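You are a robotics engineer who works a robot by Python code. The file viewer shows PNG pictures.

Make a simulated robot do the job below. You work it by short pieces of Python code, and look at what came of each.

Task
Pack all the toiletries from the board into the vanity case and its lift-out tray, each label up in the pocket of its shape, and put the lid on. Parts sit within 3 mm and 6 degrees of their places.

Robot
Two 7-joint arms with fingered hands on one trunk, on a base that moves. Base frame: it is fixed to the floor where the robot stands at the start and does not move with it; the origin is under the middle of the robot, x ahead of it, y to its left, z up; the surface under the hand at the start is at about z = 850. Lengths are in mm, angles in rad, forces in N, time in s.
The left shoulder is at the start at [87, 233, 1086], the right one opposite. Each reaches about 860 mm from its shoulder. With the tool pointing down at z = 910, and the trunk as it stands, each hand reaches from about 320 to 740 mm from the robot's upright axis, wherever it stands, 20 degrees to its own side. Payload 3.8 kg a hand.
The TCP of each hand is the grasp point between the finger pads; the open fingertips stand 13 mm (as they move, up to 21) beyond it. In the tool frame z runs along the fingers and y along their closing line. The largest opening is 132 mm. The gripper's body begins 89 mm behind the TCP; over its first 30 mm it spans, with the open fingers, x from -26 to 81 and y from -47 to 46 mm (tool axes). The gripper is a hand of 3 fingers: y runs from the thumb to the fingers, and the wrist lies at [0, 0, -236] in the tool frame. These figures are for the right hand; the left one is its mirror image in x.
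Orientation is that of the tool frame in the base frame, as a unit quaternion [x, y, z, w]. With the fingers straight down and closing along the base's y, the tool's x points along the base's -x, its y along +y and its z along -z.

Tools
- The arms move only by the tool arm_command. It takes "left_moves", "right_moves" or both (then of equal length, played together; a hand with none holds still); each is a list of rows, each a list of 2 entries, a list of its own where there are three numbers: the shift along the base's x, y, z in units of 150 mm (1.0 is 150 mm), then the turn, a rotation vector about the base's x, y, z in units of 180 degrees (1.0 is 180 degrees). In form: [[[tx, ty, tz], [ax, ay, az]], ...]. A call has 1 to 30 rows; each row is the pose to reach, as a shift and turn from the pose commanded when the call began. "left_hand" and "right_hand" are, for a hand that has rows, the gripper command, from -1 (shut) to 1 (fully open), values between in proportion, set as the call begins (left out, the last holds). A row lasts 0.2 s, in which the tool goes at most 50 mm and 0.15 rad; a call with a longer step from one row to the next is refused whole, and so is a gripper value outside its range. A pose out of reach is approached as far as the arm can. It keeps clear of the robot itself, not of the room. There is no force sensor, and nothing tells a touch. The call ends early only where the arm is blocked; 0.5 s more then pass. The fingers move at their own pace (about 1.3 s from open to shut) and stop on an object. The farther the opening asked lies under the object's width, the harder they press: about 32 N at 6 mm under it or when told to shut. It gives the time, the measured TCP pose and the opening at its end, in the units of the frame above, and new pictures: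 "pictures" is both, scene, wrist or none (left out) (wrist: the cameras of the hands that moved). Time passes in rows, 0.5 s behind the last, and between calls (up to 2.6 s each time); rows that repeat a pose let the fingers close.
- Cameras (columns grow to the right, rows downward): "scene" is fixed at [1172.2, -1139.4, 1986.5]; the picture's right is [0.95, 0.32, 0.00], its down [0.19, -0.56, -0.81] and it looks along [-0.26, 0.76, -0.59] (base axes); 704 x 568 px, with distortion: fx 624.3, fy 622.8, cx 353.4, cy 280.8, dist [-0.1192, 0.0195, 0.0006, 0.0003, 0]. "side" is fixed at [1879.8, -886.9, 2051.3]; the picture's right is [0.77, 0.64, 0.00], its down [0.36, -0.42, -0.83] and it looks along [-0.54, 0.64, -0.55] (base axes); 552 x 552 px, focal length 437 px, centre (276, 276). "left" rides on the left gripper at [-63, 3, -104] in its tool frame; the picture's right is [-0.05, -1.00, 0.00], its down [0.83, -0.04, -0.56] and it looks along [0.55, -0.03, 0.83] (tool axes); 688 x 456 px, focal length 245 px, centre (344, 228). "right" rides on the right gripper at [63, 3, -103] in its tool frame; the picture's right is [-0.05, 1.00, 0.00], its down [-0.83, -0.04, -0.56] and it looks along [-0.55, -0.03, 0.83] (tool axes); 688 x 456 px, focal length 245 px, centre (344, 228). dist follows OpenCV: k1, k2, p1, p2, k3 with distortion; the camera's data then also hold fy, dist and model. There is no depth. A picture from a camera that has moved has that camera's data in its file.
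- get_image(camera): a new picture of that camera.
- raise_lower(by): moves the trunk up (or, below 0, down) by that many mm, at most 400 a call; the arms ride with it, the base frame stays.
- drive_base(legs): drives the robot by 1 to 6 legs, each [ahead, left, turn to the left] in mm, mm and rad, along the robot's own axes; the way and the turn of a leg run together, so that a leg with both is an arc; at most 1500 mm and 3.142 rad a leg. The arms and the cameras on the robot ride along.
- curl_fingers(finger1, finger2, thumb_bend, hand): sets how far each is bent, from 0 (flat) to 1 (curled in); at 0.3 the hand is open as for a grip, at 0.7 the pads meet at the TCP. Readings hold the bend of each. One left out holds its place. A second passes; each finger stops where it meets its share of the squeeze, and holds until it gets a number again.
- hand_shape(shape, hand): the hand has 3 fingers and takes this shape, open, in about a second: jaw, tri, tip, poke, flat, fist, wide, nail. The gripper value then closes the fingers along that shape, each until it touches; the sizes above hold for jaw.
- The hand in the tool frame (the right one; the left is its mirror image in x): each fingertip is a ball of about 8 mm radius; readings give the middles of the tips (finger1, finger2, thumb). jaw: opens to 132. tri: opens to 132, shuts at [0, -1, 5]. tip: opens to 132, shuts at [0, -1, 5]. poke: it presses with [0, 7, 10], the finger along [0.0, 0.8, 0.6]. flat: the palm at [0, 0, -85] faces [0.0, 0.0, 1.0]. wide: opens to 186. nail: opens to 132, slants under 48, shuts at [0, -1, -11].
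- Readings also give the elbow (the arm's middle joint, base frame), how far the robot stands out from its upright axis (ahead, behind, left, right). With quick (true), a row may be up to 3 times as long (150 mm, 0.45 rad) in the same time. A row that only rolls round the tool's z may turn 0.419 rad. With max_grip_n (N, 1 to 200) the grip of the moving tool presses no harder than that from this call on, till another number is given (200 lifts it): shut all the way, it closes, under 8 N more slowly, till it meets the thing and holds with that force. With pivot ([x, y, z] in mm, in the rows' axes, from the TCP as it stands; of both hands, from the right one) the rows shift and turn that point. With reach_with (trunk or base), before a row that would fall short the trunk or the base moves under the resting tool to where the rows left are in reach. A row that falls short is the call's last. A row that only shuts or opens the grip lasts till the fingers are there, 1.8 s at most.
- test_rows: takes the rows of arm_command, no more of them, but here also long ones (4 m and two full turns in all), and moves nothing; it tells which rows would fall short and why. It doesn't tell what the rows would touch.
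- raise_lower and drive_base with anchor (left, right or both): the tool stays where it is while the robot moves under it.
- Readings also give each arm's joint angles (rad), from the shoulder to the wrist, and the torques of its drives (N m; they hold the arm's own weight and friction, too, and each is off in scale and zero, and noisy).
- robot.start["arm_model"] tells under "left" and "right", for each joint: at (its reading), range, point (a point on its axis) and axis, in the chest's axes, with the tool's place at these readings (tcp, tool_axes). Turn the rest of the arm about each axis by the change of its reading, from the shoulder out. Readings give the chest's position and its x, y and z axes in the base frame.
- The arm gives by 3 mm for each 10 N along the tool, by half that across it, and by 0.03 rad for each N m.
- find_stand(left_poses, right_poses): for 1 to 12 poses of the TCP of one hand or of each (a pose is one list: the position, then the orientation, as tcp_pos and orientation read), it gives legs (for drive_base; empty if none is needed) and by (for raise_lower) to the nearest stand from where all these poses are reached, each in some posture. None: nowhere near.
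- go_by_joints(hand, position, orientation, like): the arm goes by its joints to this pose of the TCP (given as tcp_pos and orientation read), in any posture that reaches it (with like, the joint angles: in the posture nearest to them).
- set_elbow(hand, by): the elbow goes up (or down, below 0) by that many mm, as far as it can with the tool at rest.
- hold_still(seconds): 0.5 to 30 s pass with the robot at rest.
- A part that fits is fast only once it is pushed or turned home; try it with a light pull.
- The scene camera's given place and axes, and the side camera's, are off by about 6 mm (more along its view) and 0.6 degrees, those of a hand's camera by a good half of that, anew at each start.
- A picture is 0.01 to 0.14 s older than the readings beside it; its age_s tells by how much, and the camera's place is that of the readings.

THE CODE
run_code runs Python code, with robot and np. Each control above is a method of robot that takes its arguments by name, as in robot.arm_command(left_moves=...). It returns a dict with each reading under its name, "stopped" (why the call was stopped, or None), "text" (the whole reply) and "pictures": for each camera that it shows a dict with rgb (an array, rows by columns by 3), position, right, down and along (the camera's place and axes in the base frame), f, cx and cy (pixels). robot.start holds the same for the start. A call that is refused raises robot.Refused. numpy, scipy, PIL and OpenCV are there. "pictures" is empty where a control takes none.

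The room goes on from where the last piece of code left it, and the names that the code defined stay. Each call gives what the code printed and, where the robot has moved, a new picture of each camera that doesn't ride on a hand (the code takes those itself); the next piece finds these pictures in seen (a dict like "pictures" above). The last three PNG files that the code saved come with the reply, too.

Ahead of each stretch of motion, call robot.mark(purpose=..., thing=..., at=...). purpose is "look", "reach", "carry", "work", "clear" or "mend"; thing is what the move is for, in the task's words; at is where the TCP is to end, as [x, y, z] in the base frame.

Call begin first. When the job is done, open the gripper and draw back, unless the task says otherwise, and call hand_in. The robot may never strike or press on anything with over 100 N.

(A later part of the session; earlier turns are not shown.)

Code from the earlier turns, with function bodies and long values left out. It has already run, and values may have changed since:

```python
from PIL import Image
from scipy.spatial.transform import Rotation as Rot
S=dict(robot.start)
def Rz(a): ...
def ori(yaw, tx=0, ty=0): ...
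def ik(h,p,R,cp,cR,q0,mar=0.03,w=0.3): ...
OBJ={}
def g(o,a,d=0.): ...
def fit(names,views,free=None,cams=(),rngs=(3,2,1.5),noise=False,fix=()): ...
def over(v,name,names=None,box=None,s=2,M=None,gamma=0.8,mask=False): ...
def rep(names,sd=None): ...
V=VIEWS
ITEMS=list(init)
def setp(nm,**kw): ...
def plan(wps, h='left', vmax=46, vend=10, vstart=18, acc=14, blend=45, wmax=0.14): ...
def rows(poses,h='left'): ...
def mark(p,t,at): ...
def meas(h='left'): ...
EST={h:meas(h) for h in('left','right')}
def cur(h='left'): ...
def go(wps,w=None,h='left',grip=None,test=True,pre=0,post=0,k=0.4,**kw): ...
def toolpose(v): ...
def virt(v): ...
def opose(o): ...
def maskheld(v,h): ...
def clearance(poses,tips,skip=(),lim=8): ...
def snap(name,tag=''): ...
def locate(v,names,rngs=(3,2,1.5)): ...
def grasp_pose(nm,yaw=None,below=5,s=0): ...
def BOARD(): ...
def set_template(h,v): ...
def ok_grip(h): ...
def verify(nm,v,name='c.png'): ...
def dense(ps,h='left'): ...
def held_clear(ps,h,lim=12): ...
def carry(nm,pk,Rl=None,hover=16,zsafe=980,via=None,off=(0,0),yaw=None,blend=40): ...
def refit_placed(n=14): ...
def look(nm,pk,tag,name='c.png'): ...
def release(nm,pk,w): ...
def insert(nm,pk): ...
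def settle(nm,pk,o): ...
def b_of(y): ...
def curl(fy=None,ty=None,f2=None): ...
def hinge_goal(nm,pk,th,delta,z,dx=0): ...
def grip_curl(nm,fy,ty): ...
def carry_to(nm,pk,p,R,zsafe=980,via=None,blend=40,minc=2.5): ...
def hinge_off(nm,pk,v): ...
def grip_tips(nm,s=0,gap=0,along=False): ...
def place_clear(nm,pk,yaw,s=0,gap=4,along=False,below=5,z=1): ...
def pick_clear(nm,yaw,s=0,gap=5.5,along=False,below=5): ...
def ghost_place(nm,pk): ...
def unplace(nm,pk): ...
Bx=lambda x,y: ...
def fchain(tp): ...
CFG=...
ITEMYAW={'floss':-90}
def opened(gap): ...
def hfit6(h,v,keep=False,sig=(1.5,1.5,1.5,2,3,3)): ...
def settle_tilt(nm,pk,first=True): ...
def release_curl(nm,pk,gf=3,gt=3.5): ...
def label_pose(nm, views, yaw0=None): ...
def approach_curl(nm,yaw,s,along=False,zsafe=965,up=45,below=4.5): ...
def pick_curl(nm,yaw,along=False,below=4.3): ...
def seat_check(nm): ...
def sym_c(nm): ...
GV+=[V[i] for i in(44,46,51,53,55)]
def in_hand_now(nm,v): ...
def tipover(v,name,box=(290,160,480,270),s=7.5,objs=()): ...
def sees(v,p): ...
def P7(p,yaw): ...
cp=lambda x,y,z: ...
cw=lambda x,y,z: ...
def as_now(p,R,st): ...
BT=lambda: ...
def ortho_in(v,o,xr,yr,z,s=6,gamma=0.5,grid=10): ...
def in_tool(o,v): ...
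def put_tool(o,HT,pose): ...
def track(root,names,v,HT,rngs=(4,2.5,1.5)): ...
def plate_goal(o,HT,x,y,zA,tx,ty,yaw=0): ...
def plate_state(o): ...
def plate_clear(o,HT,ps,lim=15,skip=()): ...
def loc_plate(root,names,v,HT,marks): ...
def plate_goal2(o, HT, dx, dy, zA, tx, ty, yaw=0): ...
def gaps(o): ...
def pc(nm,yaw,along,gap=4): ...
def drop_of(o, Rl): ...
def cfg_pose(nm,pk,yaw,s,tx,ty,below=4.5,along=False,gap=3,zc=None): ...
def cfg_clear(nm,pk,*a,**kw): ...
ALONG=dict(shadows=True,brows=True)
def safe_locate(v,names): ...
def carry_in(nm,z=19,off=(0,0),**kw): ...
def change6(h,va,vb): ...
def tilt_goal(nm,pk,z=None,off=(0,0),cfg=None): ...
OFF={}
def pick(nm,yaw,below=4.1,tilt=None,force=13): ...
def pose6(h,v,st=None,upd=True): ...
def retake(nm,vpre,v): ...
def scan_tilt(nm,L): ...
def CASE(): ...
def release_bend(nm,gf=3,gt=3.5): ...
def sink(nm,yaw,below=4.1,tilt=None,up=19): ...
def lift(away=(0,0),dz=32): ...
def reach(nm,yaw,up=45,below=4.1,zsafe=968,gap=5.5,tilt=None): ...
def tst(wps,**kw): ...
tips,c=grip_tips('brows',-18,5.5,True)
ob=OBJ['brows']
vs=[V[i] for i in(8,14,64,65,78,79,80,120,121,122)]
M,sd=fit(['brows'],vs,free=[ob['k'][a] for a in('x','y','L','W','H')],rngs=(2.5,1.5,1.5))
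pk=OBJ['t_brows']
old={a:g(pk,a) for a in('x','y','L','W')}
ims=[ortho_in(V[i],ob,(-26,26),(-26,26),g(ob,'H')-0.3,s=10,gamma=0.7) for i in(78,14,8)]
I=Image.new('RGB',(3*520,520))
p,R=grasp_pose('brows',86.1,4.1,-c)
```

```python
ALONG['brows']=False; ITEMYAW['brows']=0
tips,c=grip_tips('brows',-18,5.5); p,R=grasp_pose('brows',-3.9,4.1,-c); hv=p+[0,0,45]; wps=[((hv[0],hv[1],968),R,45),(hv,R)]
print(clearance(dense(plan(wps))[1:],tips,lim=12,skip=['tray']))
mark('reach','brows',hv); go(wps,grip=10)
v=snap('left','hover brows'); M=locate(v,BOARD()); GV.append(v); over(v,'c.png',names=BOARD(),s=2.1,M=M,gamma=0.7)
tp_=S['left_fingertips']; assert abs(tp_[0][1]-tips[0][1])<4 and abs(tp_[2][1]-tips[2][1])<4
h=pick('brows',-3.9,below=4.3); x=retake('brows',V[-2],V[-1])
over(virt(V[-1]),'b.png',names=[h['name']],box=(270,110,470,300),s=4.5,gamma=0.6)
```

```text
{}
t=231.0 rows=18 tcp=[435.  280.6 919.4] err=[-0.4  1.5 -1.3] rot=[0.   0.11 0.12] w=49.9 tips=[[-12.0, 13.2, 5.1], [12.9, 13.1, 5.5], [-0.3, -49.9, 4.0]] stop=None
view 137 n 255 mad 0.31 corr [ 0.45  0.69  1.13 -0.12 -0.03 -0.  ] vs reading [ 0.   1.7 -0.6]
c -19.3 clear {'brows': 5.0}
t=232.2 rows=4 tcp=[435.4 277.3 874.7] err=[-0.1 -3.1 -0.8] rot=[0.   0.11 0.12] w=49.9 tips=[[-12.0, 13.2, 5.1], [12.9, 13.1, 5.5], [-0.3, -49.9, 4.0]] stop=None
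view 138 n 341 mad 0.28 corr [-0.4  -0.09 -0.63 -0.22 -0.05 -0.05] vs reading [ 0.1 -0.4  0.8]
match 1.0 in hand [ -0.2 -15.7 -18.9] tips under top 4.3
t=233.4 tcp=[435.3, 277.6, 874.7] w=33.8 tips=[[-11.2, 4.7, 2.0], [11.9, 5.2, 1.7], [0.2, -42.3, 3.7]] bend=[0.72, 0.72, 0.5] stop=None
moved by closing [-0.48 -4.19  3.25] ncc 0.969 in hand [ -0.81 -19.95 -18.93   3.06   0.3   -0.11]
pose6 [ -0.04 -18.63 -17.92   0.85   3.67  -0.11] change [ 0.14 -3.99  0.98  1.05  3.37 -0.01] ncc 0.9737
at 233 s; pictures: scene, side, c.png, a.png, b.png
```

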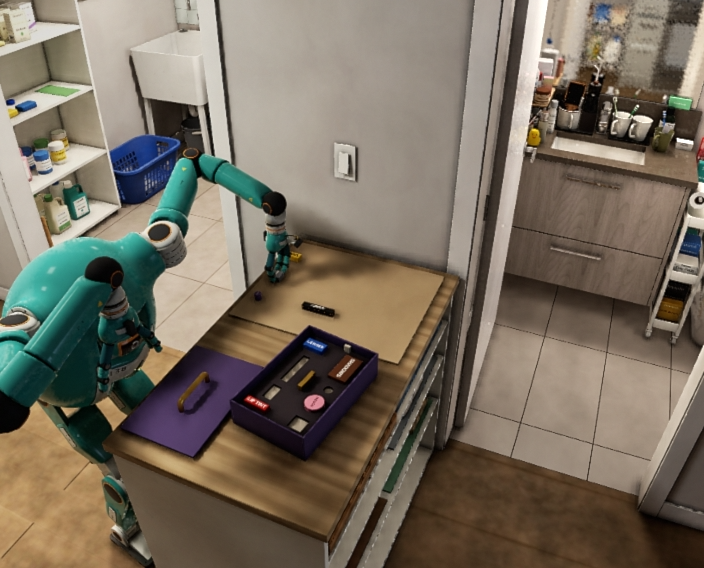

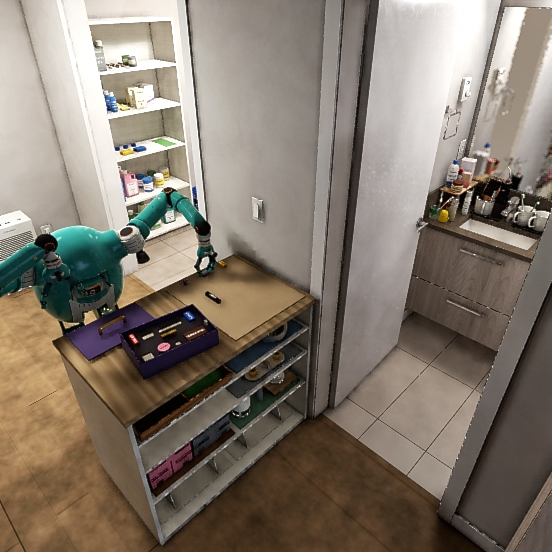

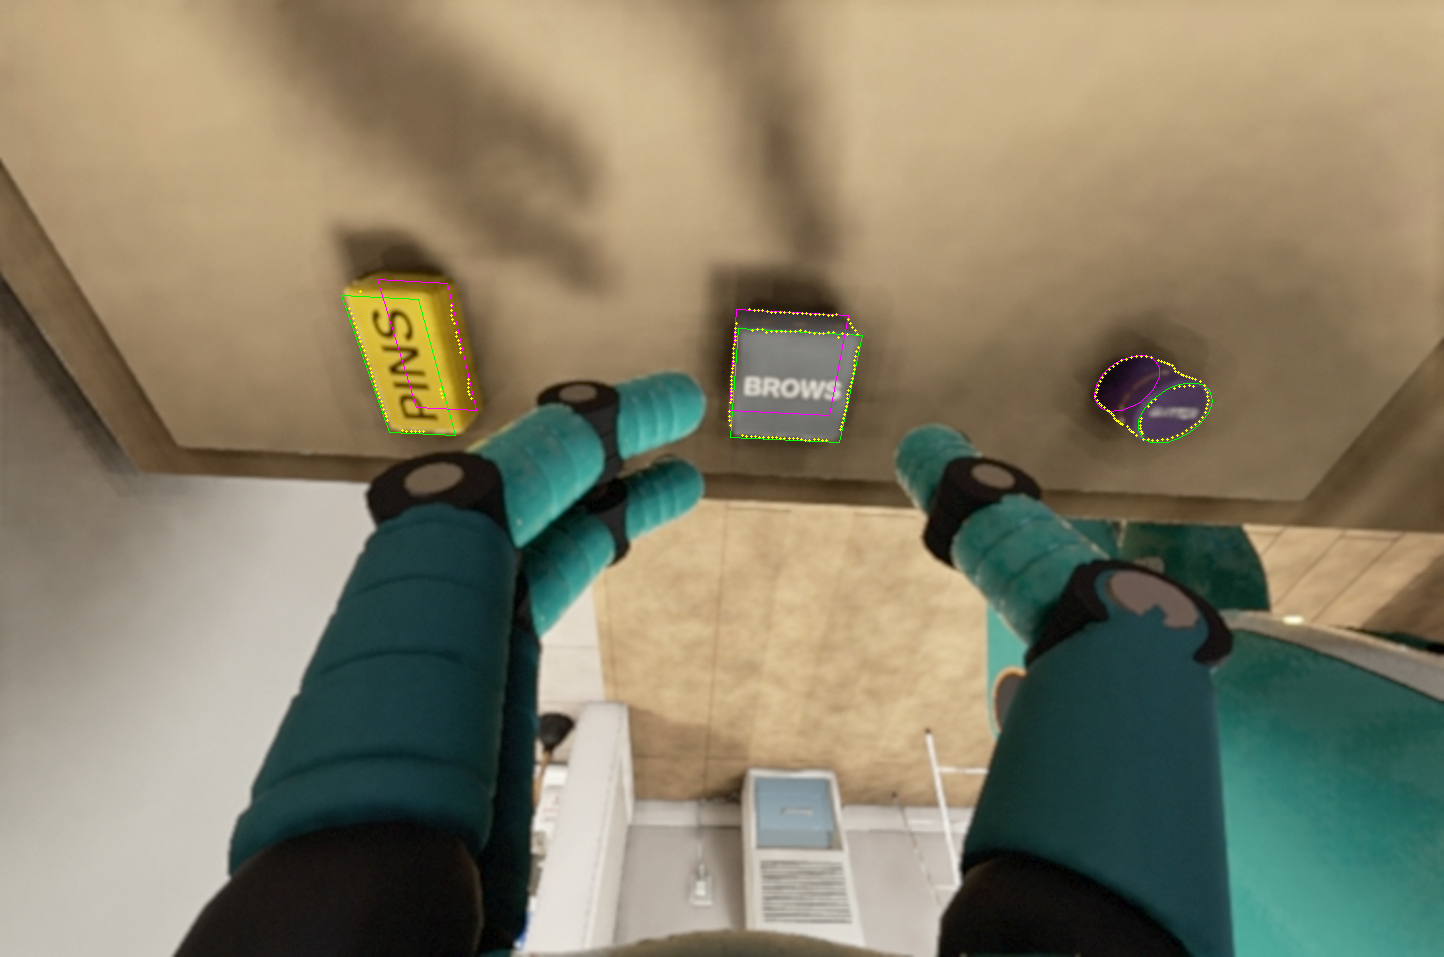

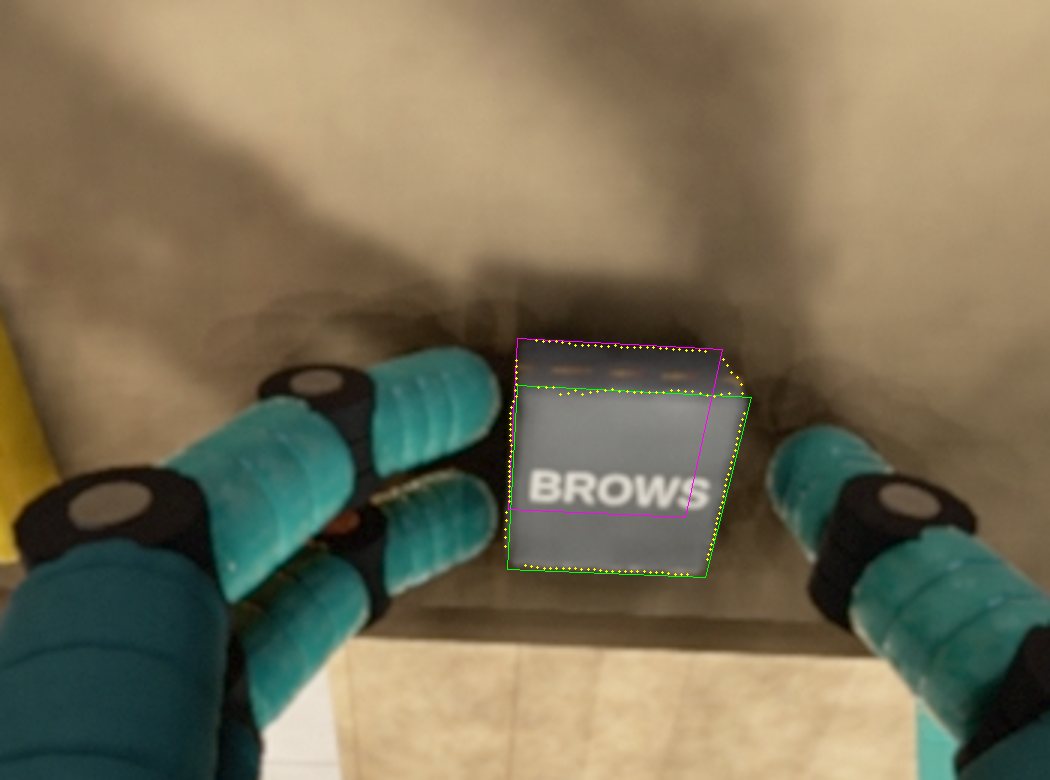

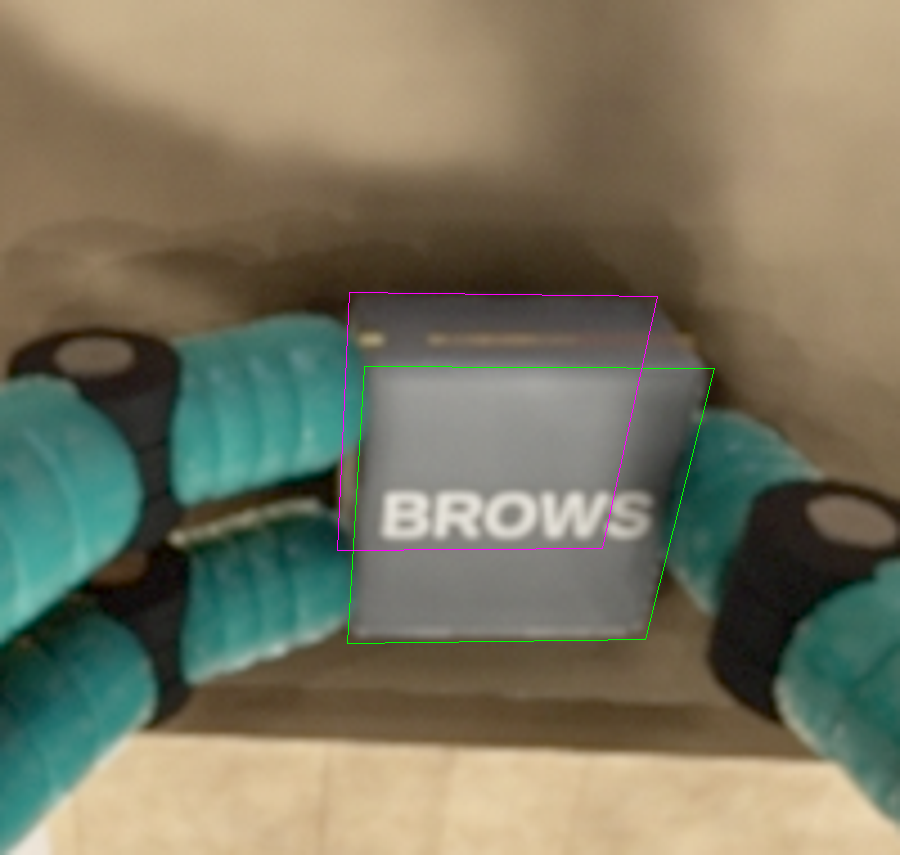

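```python
x2,im=hfit6(h,V[-1],sig=(1,1,1,1,4,4)); print(x2.round(2))
set_template(h,V[-1]); maskheld(V[-1],h); OFF['brows']=(-0.2,0)
scan_tilt('brows',[(0,a) for a in(0,-1,-2,-3)])
CFG['brows']=(90,-18,0,-1.5)
o=carry_in('brows',20,(-1.5,0),zsafe=970); pose6(h,V[-1],st=np.zeros(6),upd=False); x2,im=hfit6(h,V[-1],sig=(1,1,1,1,4,4)); print(x2.round(2))
over(virt(V[-1]),'b.png',names=[h['name']],box=(270,110,470,300),s=4.5,gamma=0.6)
```

```text
[  0.09 -18.68 -17.39   0.47   3.     0.89]
(0, 0) edges 2.7 2.7 {'w0': 5.6, 'tray': 2.0}
(0, -1) edges 2.9 3.5 {'w0': 6.4, 'tray': 2.0}
(0, -2) edges 3.0 4.2 {'w0': 7.2, 'tray': 2.0}
(0, -3) edges 3.1 4.9 {'w0': 8.1, 'tray': 2.0}
seat z 3.4 drop 0.5 {'w0': 6.8, 'tray': 2.0}
clear {} held {}
t=237.9 rows=20 tcp=[ 725.2 -288.5  933.6] err=[0.5 1.  1.1] rot=[ 0.1   0.41 -0.22] w=33.5 tips=[[-12.1, 5.3, 1.5], [11.9, 5.2, 1.7], [0.2, -42.3, 3.7]] stop=None
slip [ 0.52  0.47 -0.14] ncc 0.921 edge mad 0.42 96
view 140 n 354 mad 0.31 corr [ 0.42 -0.13  1.09  0.    0.12 -0.29] vs reading [-0.5 -1.8  0.4]
view 140 n 344 mad 0.3 corr [ 0.37  0.06  0.95 -0.02  0.06 -0.14] vs reading [-0.6 -1.6  0.3]
offset [-2.18 -0.15 21.14] [-0.9  -0.76 89.5 ]
pose6 [  1.46 -18.52 -18.17   1.08   2.73  -3.74] change [-0.21 -0.06 -0.27  0.37 -0.94 -3.62] ncc 0.9425
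[  0.61 -18.19 -17.44   0.35   3.33   0.99]
at 238 s; pictures: scene, side, c.png, b.png
```

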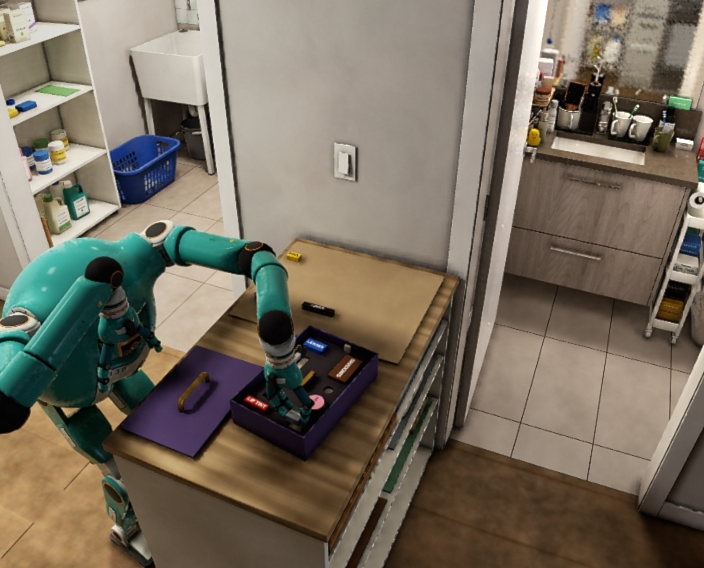

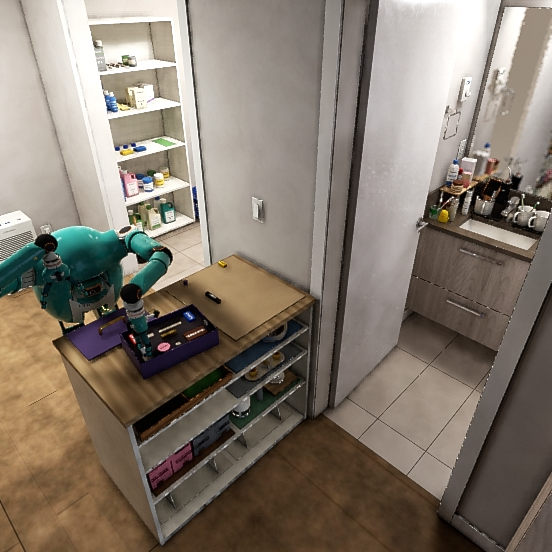

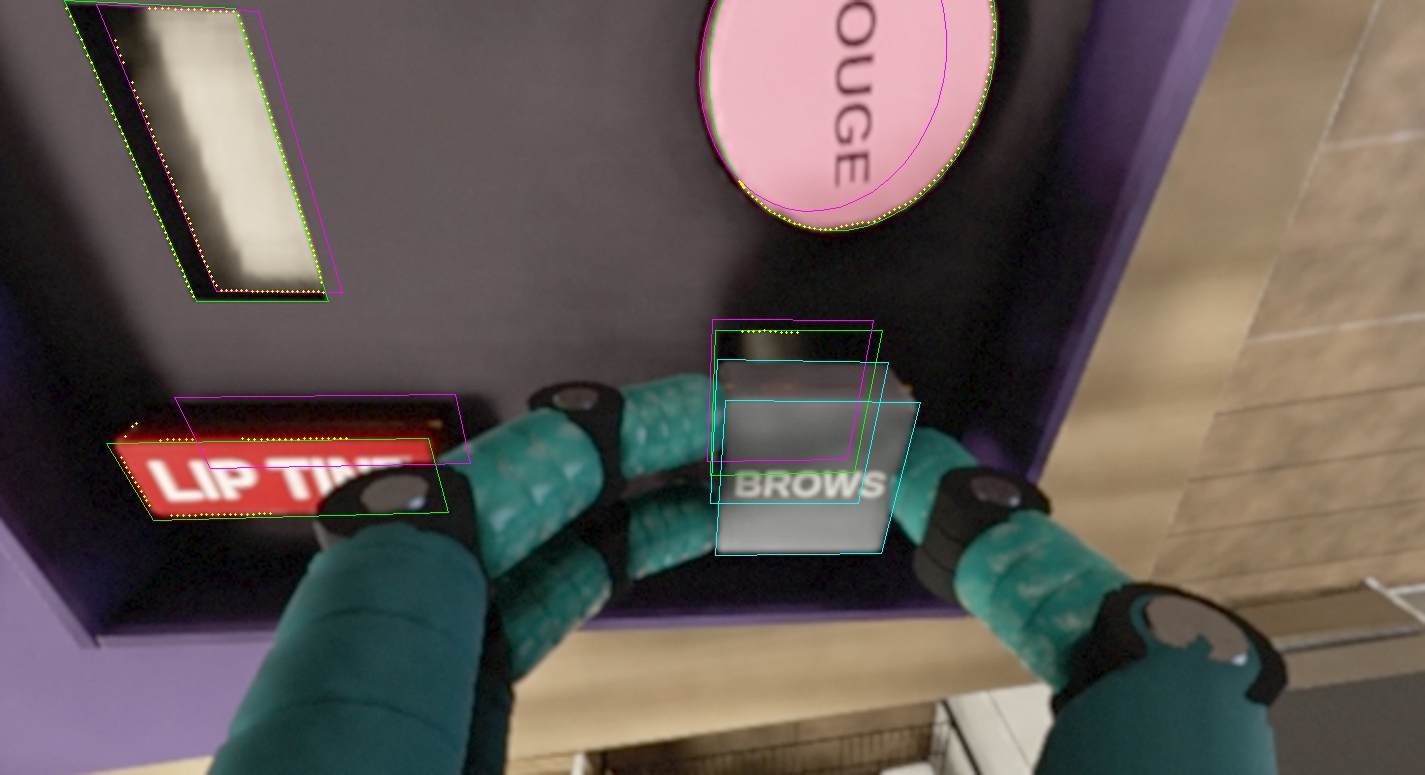

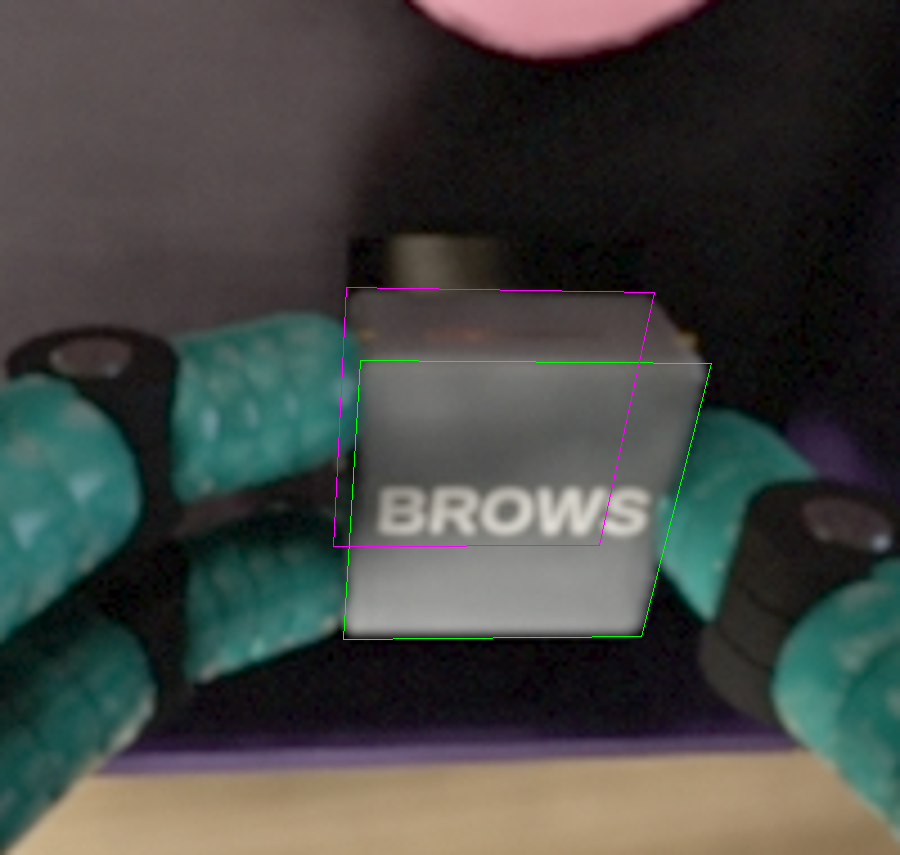

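```python
setp('h_brows',x=0.55,y=-18.2,z=-17.7,yaw=0.5,rx=3.4,ry=0.3); set_template(h,V[-1]); CFG['brows']=(90,-18,0,-0.5); OFF['brows']=(0,0)
o,zs=settle_tilt('brows','t_brows')
assert ok_grip(h) and o[0][2]<5.0
release_bend('brows',2.5,3)
```

```text
clear {}
t=238.7 rows=2 tcp=[ 726.  -291.7  922.3] err=[-0.9 -0.8 -0.4] rot=[-0.11  0.11  0.41] w=33.5 tips=[[-12.1, 5.3, 1.5], [11.9, 5.2, 1.7], [0.2, -42.3, 3.7]] stop=None
slip [-0.    0.    0.01] ncc 0.99 edge mad 0.2 91
view 141 n 360 mad 0.29 corr [ 0.13 -0.89 -0.74 -0.17 -0.02 -0.14] vs reading [ 0.1 -0.7  0.1]
offset [-0.54 -1.63  9.6 ] [-0.37 -0.17 90.16]
seat z 2.8 clear {'w0': 5.1, 'tray': 2.0}
t=239.4 rows=2 tcp=[ 727.4 -288.7  914.7] err=[ 0.5  2.2 -0.9] rot=[ 0.16 -0.41  0.34] w=33.4 tips=[[-12.1, 5.3, 1.5], [11.9, 5.2, 1.7], [0.2, -42.3, 3.7]] stop=None
slip [-0.05 -0.03 -0.14] ncc 0.992 edge mad 0.21 69
view 142 n 337 mad 0.3 corr [-0.09 -0.6   0.78 -0.26 -0.08 -0.12] vs reading [-1.1 -1.2  1.9]
offset [-0.68  0.87  4.  ] [-0.68 -0.81 90.03]
low edge over floor 3.8 high edge 4.2
240.3 [727.7, -288.7, 920.5] [[-12.4, 13.4, 5.4], [12.3, 13.1, 4.9], [-0.3, -50.2, 3.7]] [0.67, 0.67, 0.46] None
view 143 n 342 mad 0.34 corr [-0.24  0.44  0.43 -0.23 -0.07 -0.16] vs reading [-0.9 -1.2 -0.3]
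seated? brows top off [ 1.1  0.8 -0.1] yaw/tilt [ 0.5 -1.7  0.7] edges 112
brows seated fit [0.9 0.5 1.1] ncc 0.981 | free [ 0.7  0.4  0.2  1.  -0.8  0.2] ncc 0.983
at 240 s; pictures: scene, side, a.png, b.png, c.png
```

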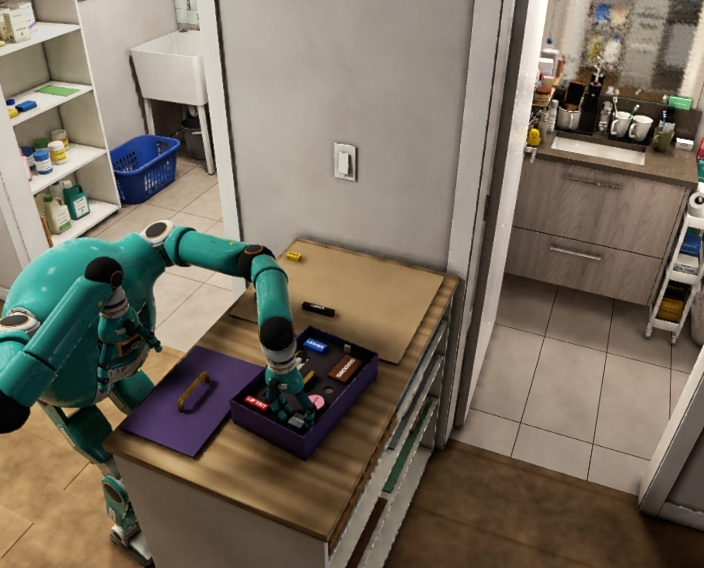

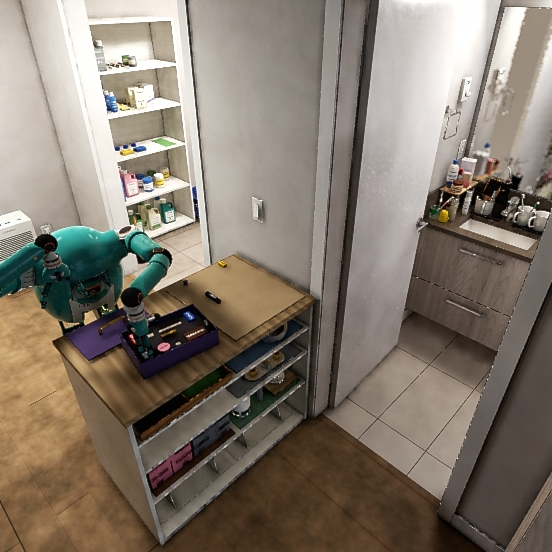

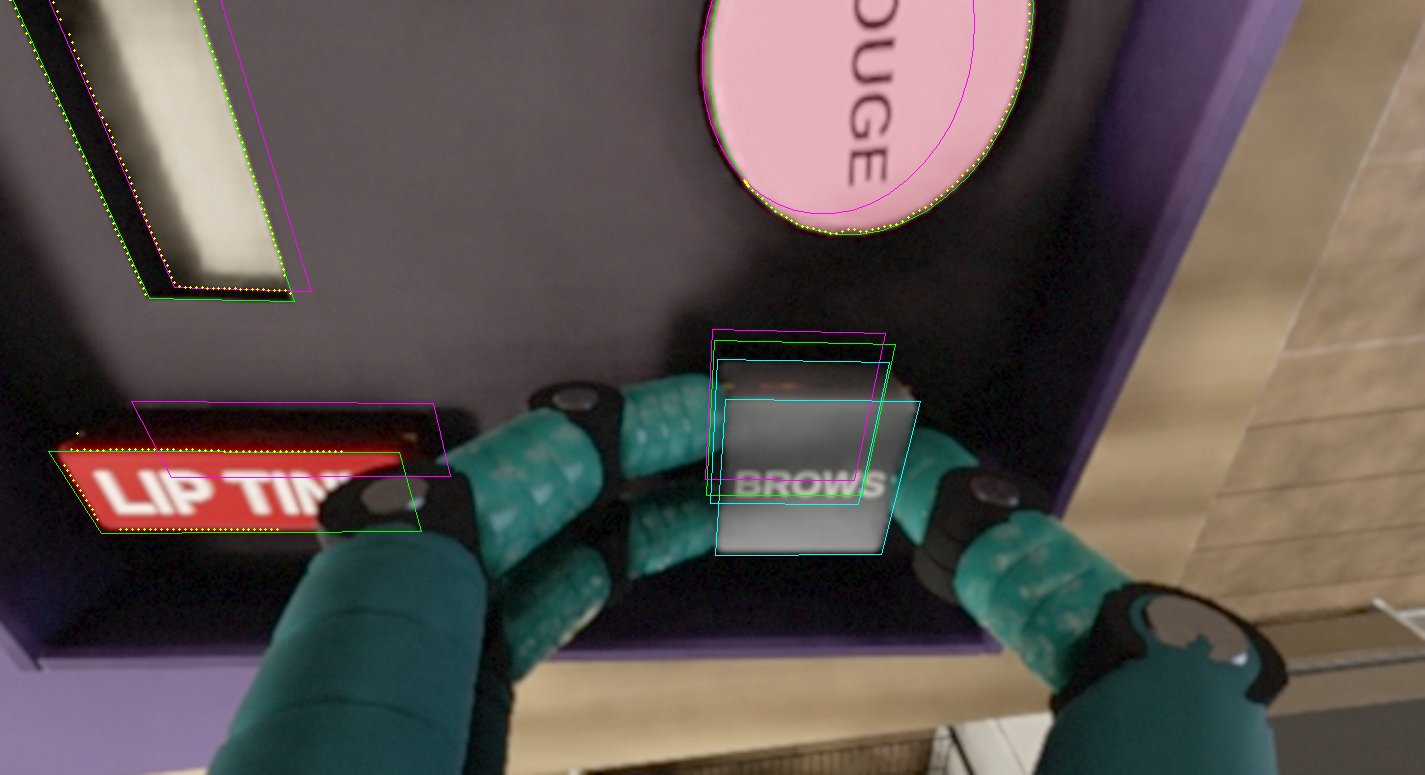

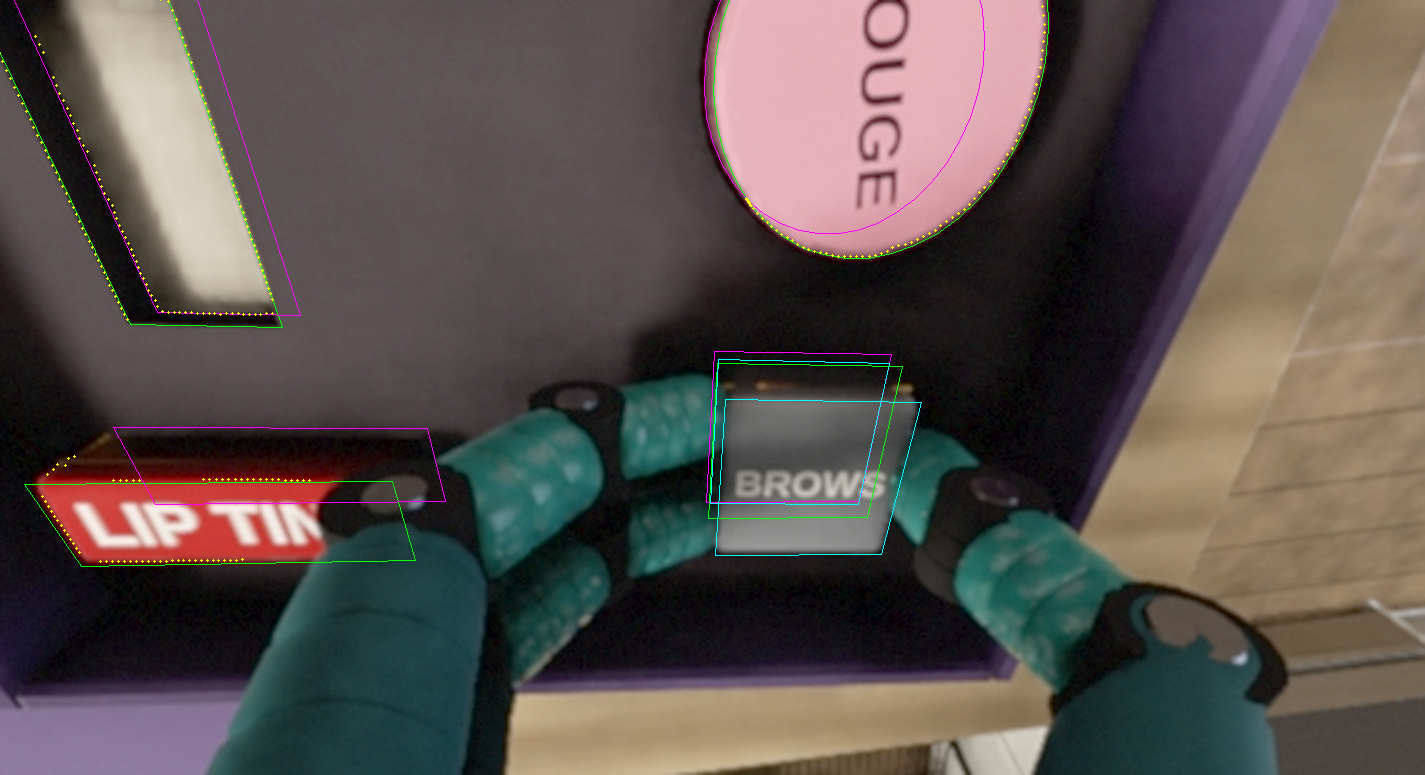

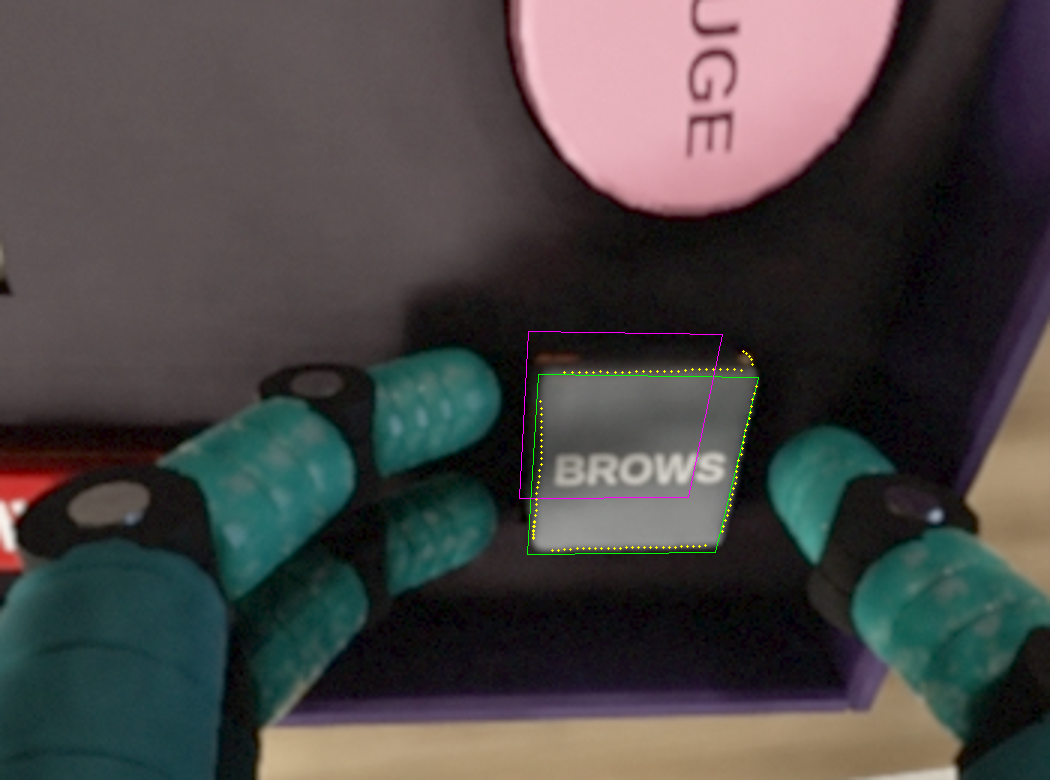

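```python
EST['left']=(EST['left'][0]-[0,0,3.5],EST['left'][1])
lift((-0.5,0),42)
reach('glitter',32.4,gap=6)
```

```text
lift {}
t=241.3 rows=3 tcp=[ 728.3 -288.   957.8] err=[ 2.2  1.9 -0.9] rot=[0.31 0.13 0.14] w=45.1 tips=[[-12.3, 9.4, 4.8], [12.1, 8.4, 5.3], [0.2, -48.6, 5.3]] stop=None
view 144 n 422 mad 0.23 corr [ 0.1  -0.51  0.44  0.07  0.06 -0.12] vs reading [-0.8 -1.7  0.5]
seated? brows top off [0.1 0.5 0.4] yaw/tilt [ 0.5 -1.4  1.8] edges 64
w 27.641601777477284 clear {}
t=244.9 rows=16 tcp=[426.6 145.9 921.9] err=[-0.7  2.7 -2.4] rot=[ 0.14 -0.08  0.01] w=27.6 tips=[[-11.9, 21.5, 5.1], [11.8, 22.4, 5.1], [0.0, -23.0, 4.4]] stop=None
view 145 n 79 mad 0.31 corr [ 0.48 -0.06 -0.   -0.   -0.02  0.  ] vs reading [-0.7 -0.5 -0.2]
glitter   x=426.0 y=145.2 z=856.6 L=20.1 H=22.0 W=20.1
view 145 n 80 mad 0.33 corr [ 0.44 -0.03 -0.03 -0.   -0.02  0.  ] vs reading [-0.8 -0.4 -0.2]
at 245 s; pictures: scene, side, c.png
```

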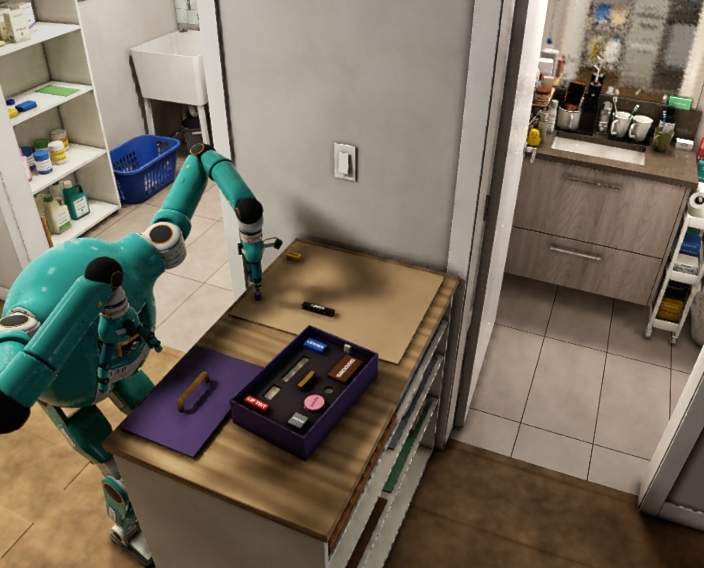

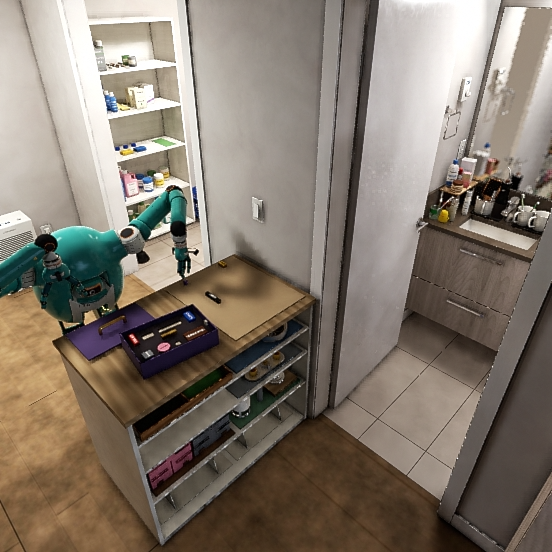

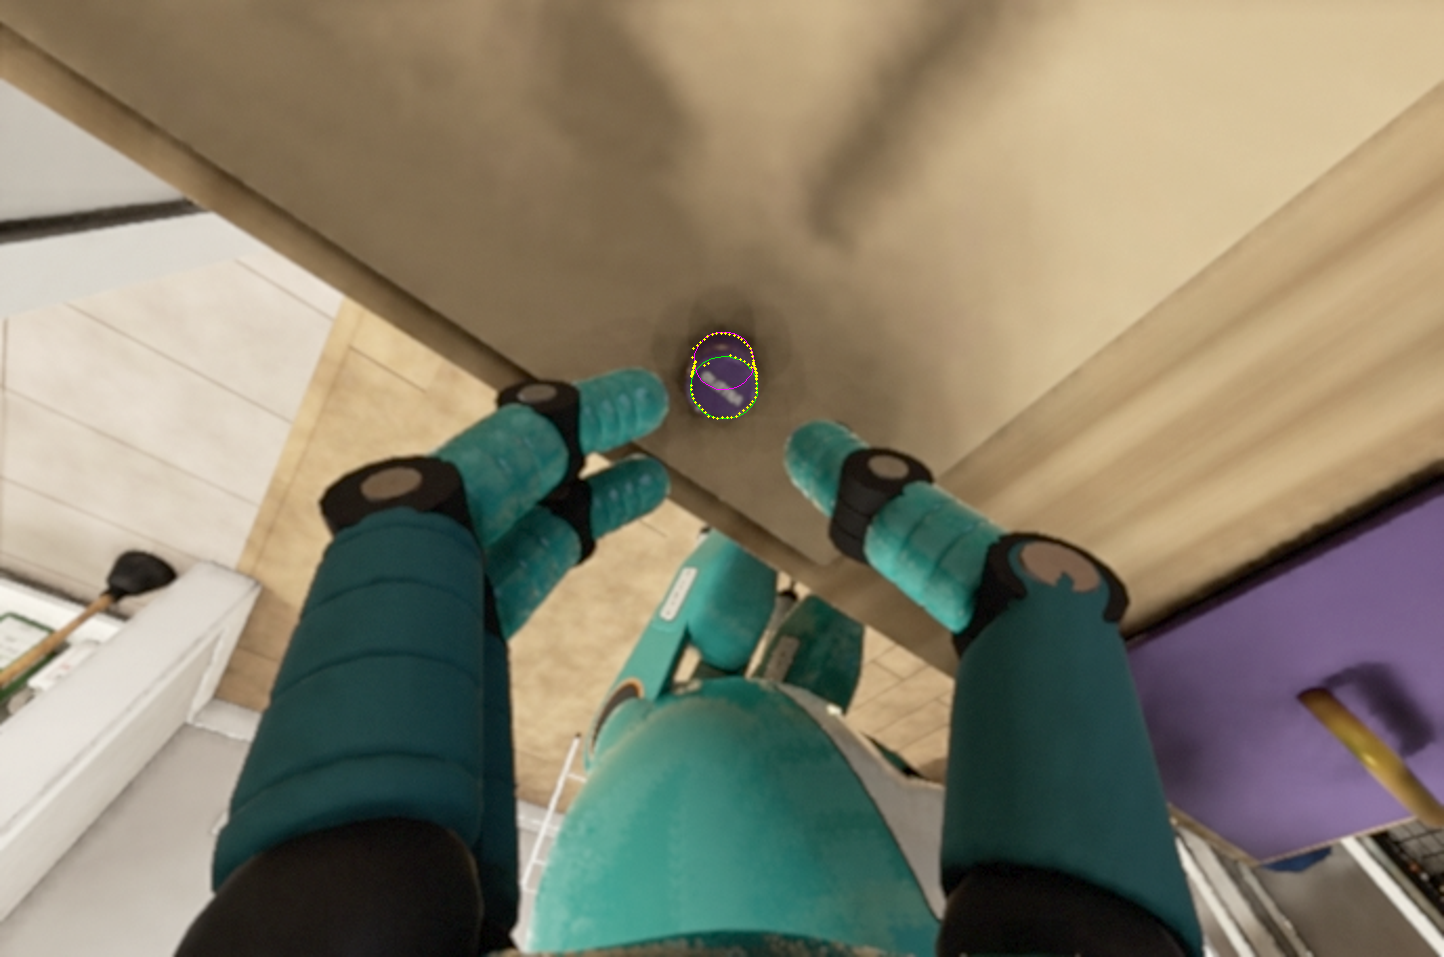

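```python
def BOARD(): return [k for k in ITEMS if OBJ[k]['t1']>1e8]+['lid']
M=locate(V[-1],BOARD()); print(S['left_joint angles'])
h=pick('glitter',32.4,below=5.2); x2,im=hfit6(h,V[-1],sig=(1,1,1,1,4,4)); print(x2.round(2)); im.save('c.png')
```

```text
view 145 n 84 mad 0.3 corr [ 0.44 -0.03 -0.03 -0.   -0.02  0.  ] vs reading [-0.8 -0.4 -0.2]
[1.805, 2.407, -1.292, 2.512, -1.199, 1.403, -0.284]
c 2.3 clear {'glitter': 4.5}
t=246.4 rows=4 tcp=[429.9 143.5 887. ] err=[2.6 0.3 9. ] rot=[-0.02  0.47  0.12] w=27.6 tips=[[-11.9, 21.5, 5.1], [11.8, 22.4, 5.1], [0.0, -23.0, 4.4]] stop=None
view 146 n 80 mad 0.62 corr [ 0.04 -0.59  0.4  -0.    0.    0.  ] vs reading [-0.6  0.7 -1.3]
match 0.99 in hand [ -2.    2.4 -29.2] tips under top -2.5
Traceback (most recent call last):
  File "code132", line 3, in <module>
    h=pick('glitter',32.4,below=5.2); x2,im=hfit6(h,V[-1],sig=(1,1,1,1,4,4)); print(x2.round(2)); im.save('c.png')
  File "code111", line 12, in pick
    assert np.abs(d).max()<4.5 and sum(len(m['U']) for m in M)>25 and tm>0.85 and ih[2]+g(o,'H')+4.6>2.6,'not where expected'
           ^^^^^^^^^^^^^^^^^^^^^^^^^^^^^^^^^^^^^^^^^^^^^^^^^^^^^^^^^^^^^^^^^^^^^^^^^^^^^^^^^^^^^^^^^^^^^
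AssertionError: not where expected
at 246 s; pictures: scene, side, a.png
```

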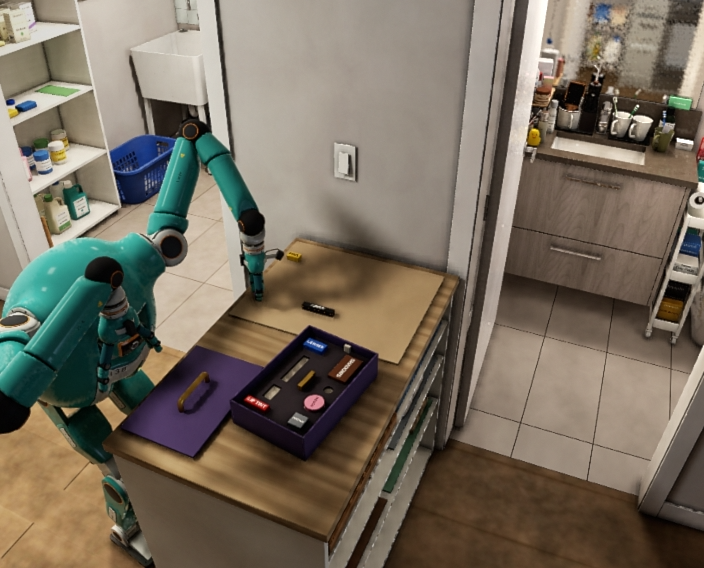

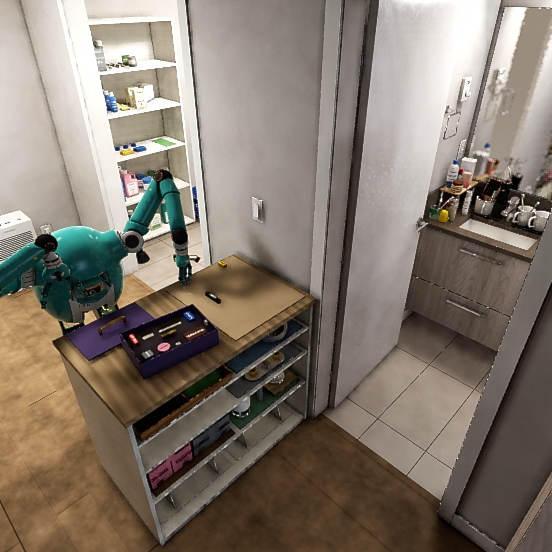

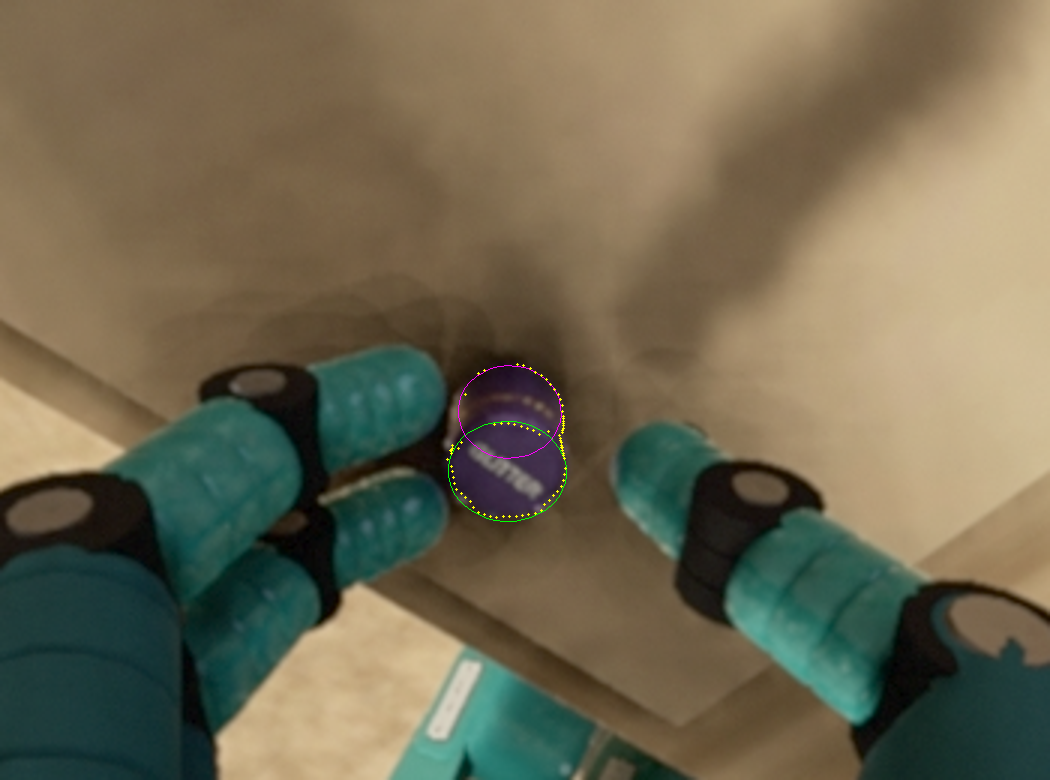

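```python
print(S['left_joint angles'],S['chest position'],S['left_elbow'],S['trunk travel left (down, up)'])
print(robot.test_rows(left_moves=[[[0,0,0],[0,0,0]]])['text'])
print((meas('left')[1].apply(S['left_fingertips'])+S['left_tcp_pos']).round(0))
tips,c=grip_tips('glitter',0,0); p,R=grasp_pose('glitter',32.4,5.2,-c)
for a in(3,5,7):
    T=Rot.from_rotvec(Rz(32.4).apply([0,np.radians(a),0])); q=p+R.apply([0,c,4.6]); R2=T*R; p2=q-R2.apply([0,c,4.6])
    cp_=np.array(S['chest position']); cR_=np.array(S['chest axes']).T
    r=ik('left',p2,R2,cp_,cR_,np.array(S['left_joint angles']),mar=0.0,w=0.05); print(a,tst([(p2,R2)]),r[0].round(2),round(r[1],1))
```

```text
[0.979, 2.553, -0.874, 2.51, -1.058, 0.876, -0.447] [135.6, -201.7, 1074.8] [217.9, 248.2, 1300.9] [-377.0, 105.0]
every row is in reach
left fingertips at the last pose, as now bent (base frame): [[429.0, 169.0, 880.0], [408.0, 156.0, 881.0], [443.0, 125.0, 881.0]]
[[428. 168. 882.]
 [408. 156. 882.]
 [442. 124. 883.]]
3 (2, 'every row is in reach') [ 0.97  2.52 -0.9   2.49 -1.03  0.89 -0.48] 0.0
5 (3, 'every row is in reach') [ 0.98  2.5  -0.9   2.46 -1.    0.92 -0.51] 0.0
7 (3, 'every row is in reach') [ 0.98  2.48 -0.9   2.43 -0.97  0.96 -0.54] 0.0
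at 246 s; pictures: scene, side
```

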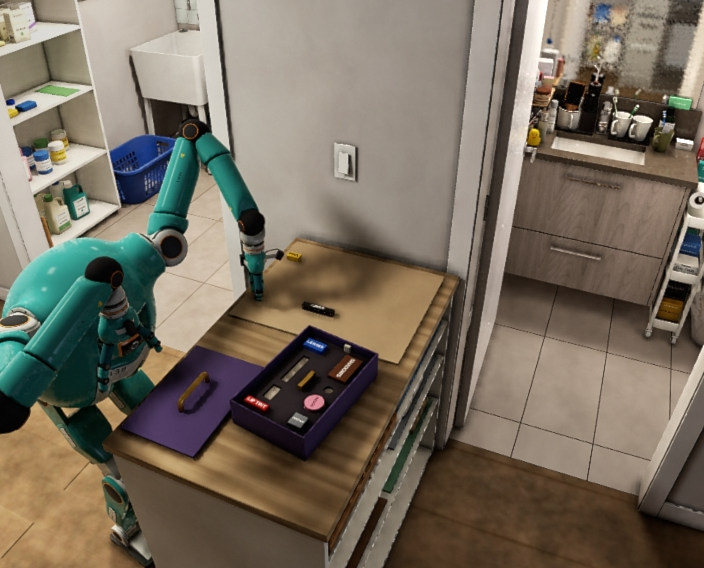

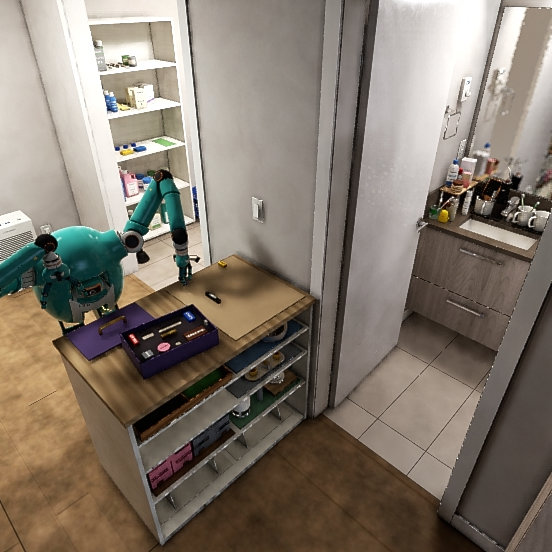

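```python
T=Rot.from_rotvec(Rz(32.4).apply([0,np.radians(6),0])); q=p+R.apply([0,c,4.6]); R2=T*R; p2=q-R2.apply([0,c,4.6])
mark('reach','glitter',p2); go([(p2,R2)],vmax=8,vend=5,vstart=6,wmax=0.05)
v=snap('left','pre glitter'); M=locate(v,BOARD()); o=OBJ['glitter']; pt,Rt=toolpose(v)
print('tips about the pot',(Rz(32.4).inv().apply(Rt.apply(S['left_fingertips'])+pt-opose(o)[0])).round(1),S['left_joint angles'])
over(v,'a.png',names=['glitter'],box=(170,60,520,320),s=3,M=M,gamma=0.7)
```

```text
t=247.4 rows=3 tcp=[429.2 143.5 877. ] err=[ 1.5  0.  -1. ] rot=[-0.12 -0.18 -0.06] w=27.6 tips=[[-11.9, 21.5, 5.1], [11.8, 22.4, 5.1], [0.0, -23.0, 4.4]] stop=None
view 147 n 64 mad 0.37 corr [-0.02 -0.12 -0.07 -0.    0.    0.  ] vs reading [-0.1 -0.9  1.1]
tips about the pot [[ 12.5  17.6  15.1]
 [-11.1  18.5  17.5]
 [  0.8 -26.9  17.2]] [1.028, 2.464, -0.934, 2.445, -1.018, 0.962, -0.496]
at 247 s; pictures: scene, side, a.png
```

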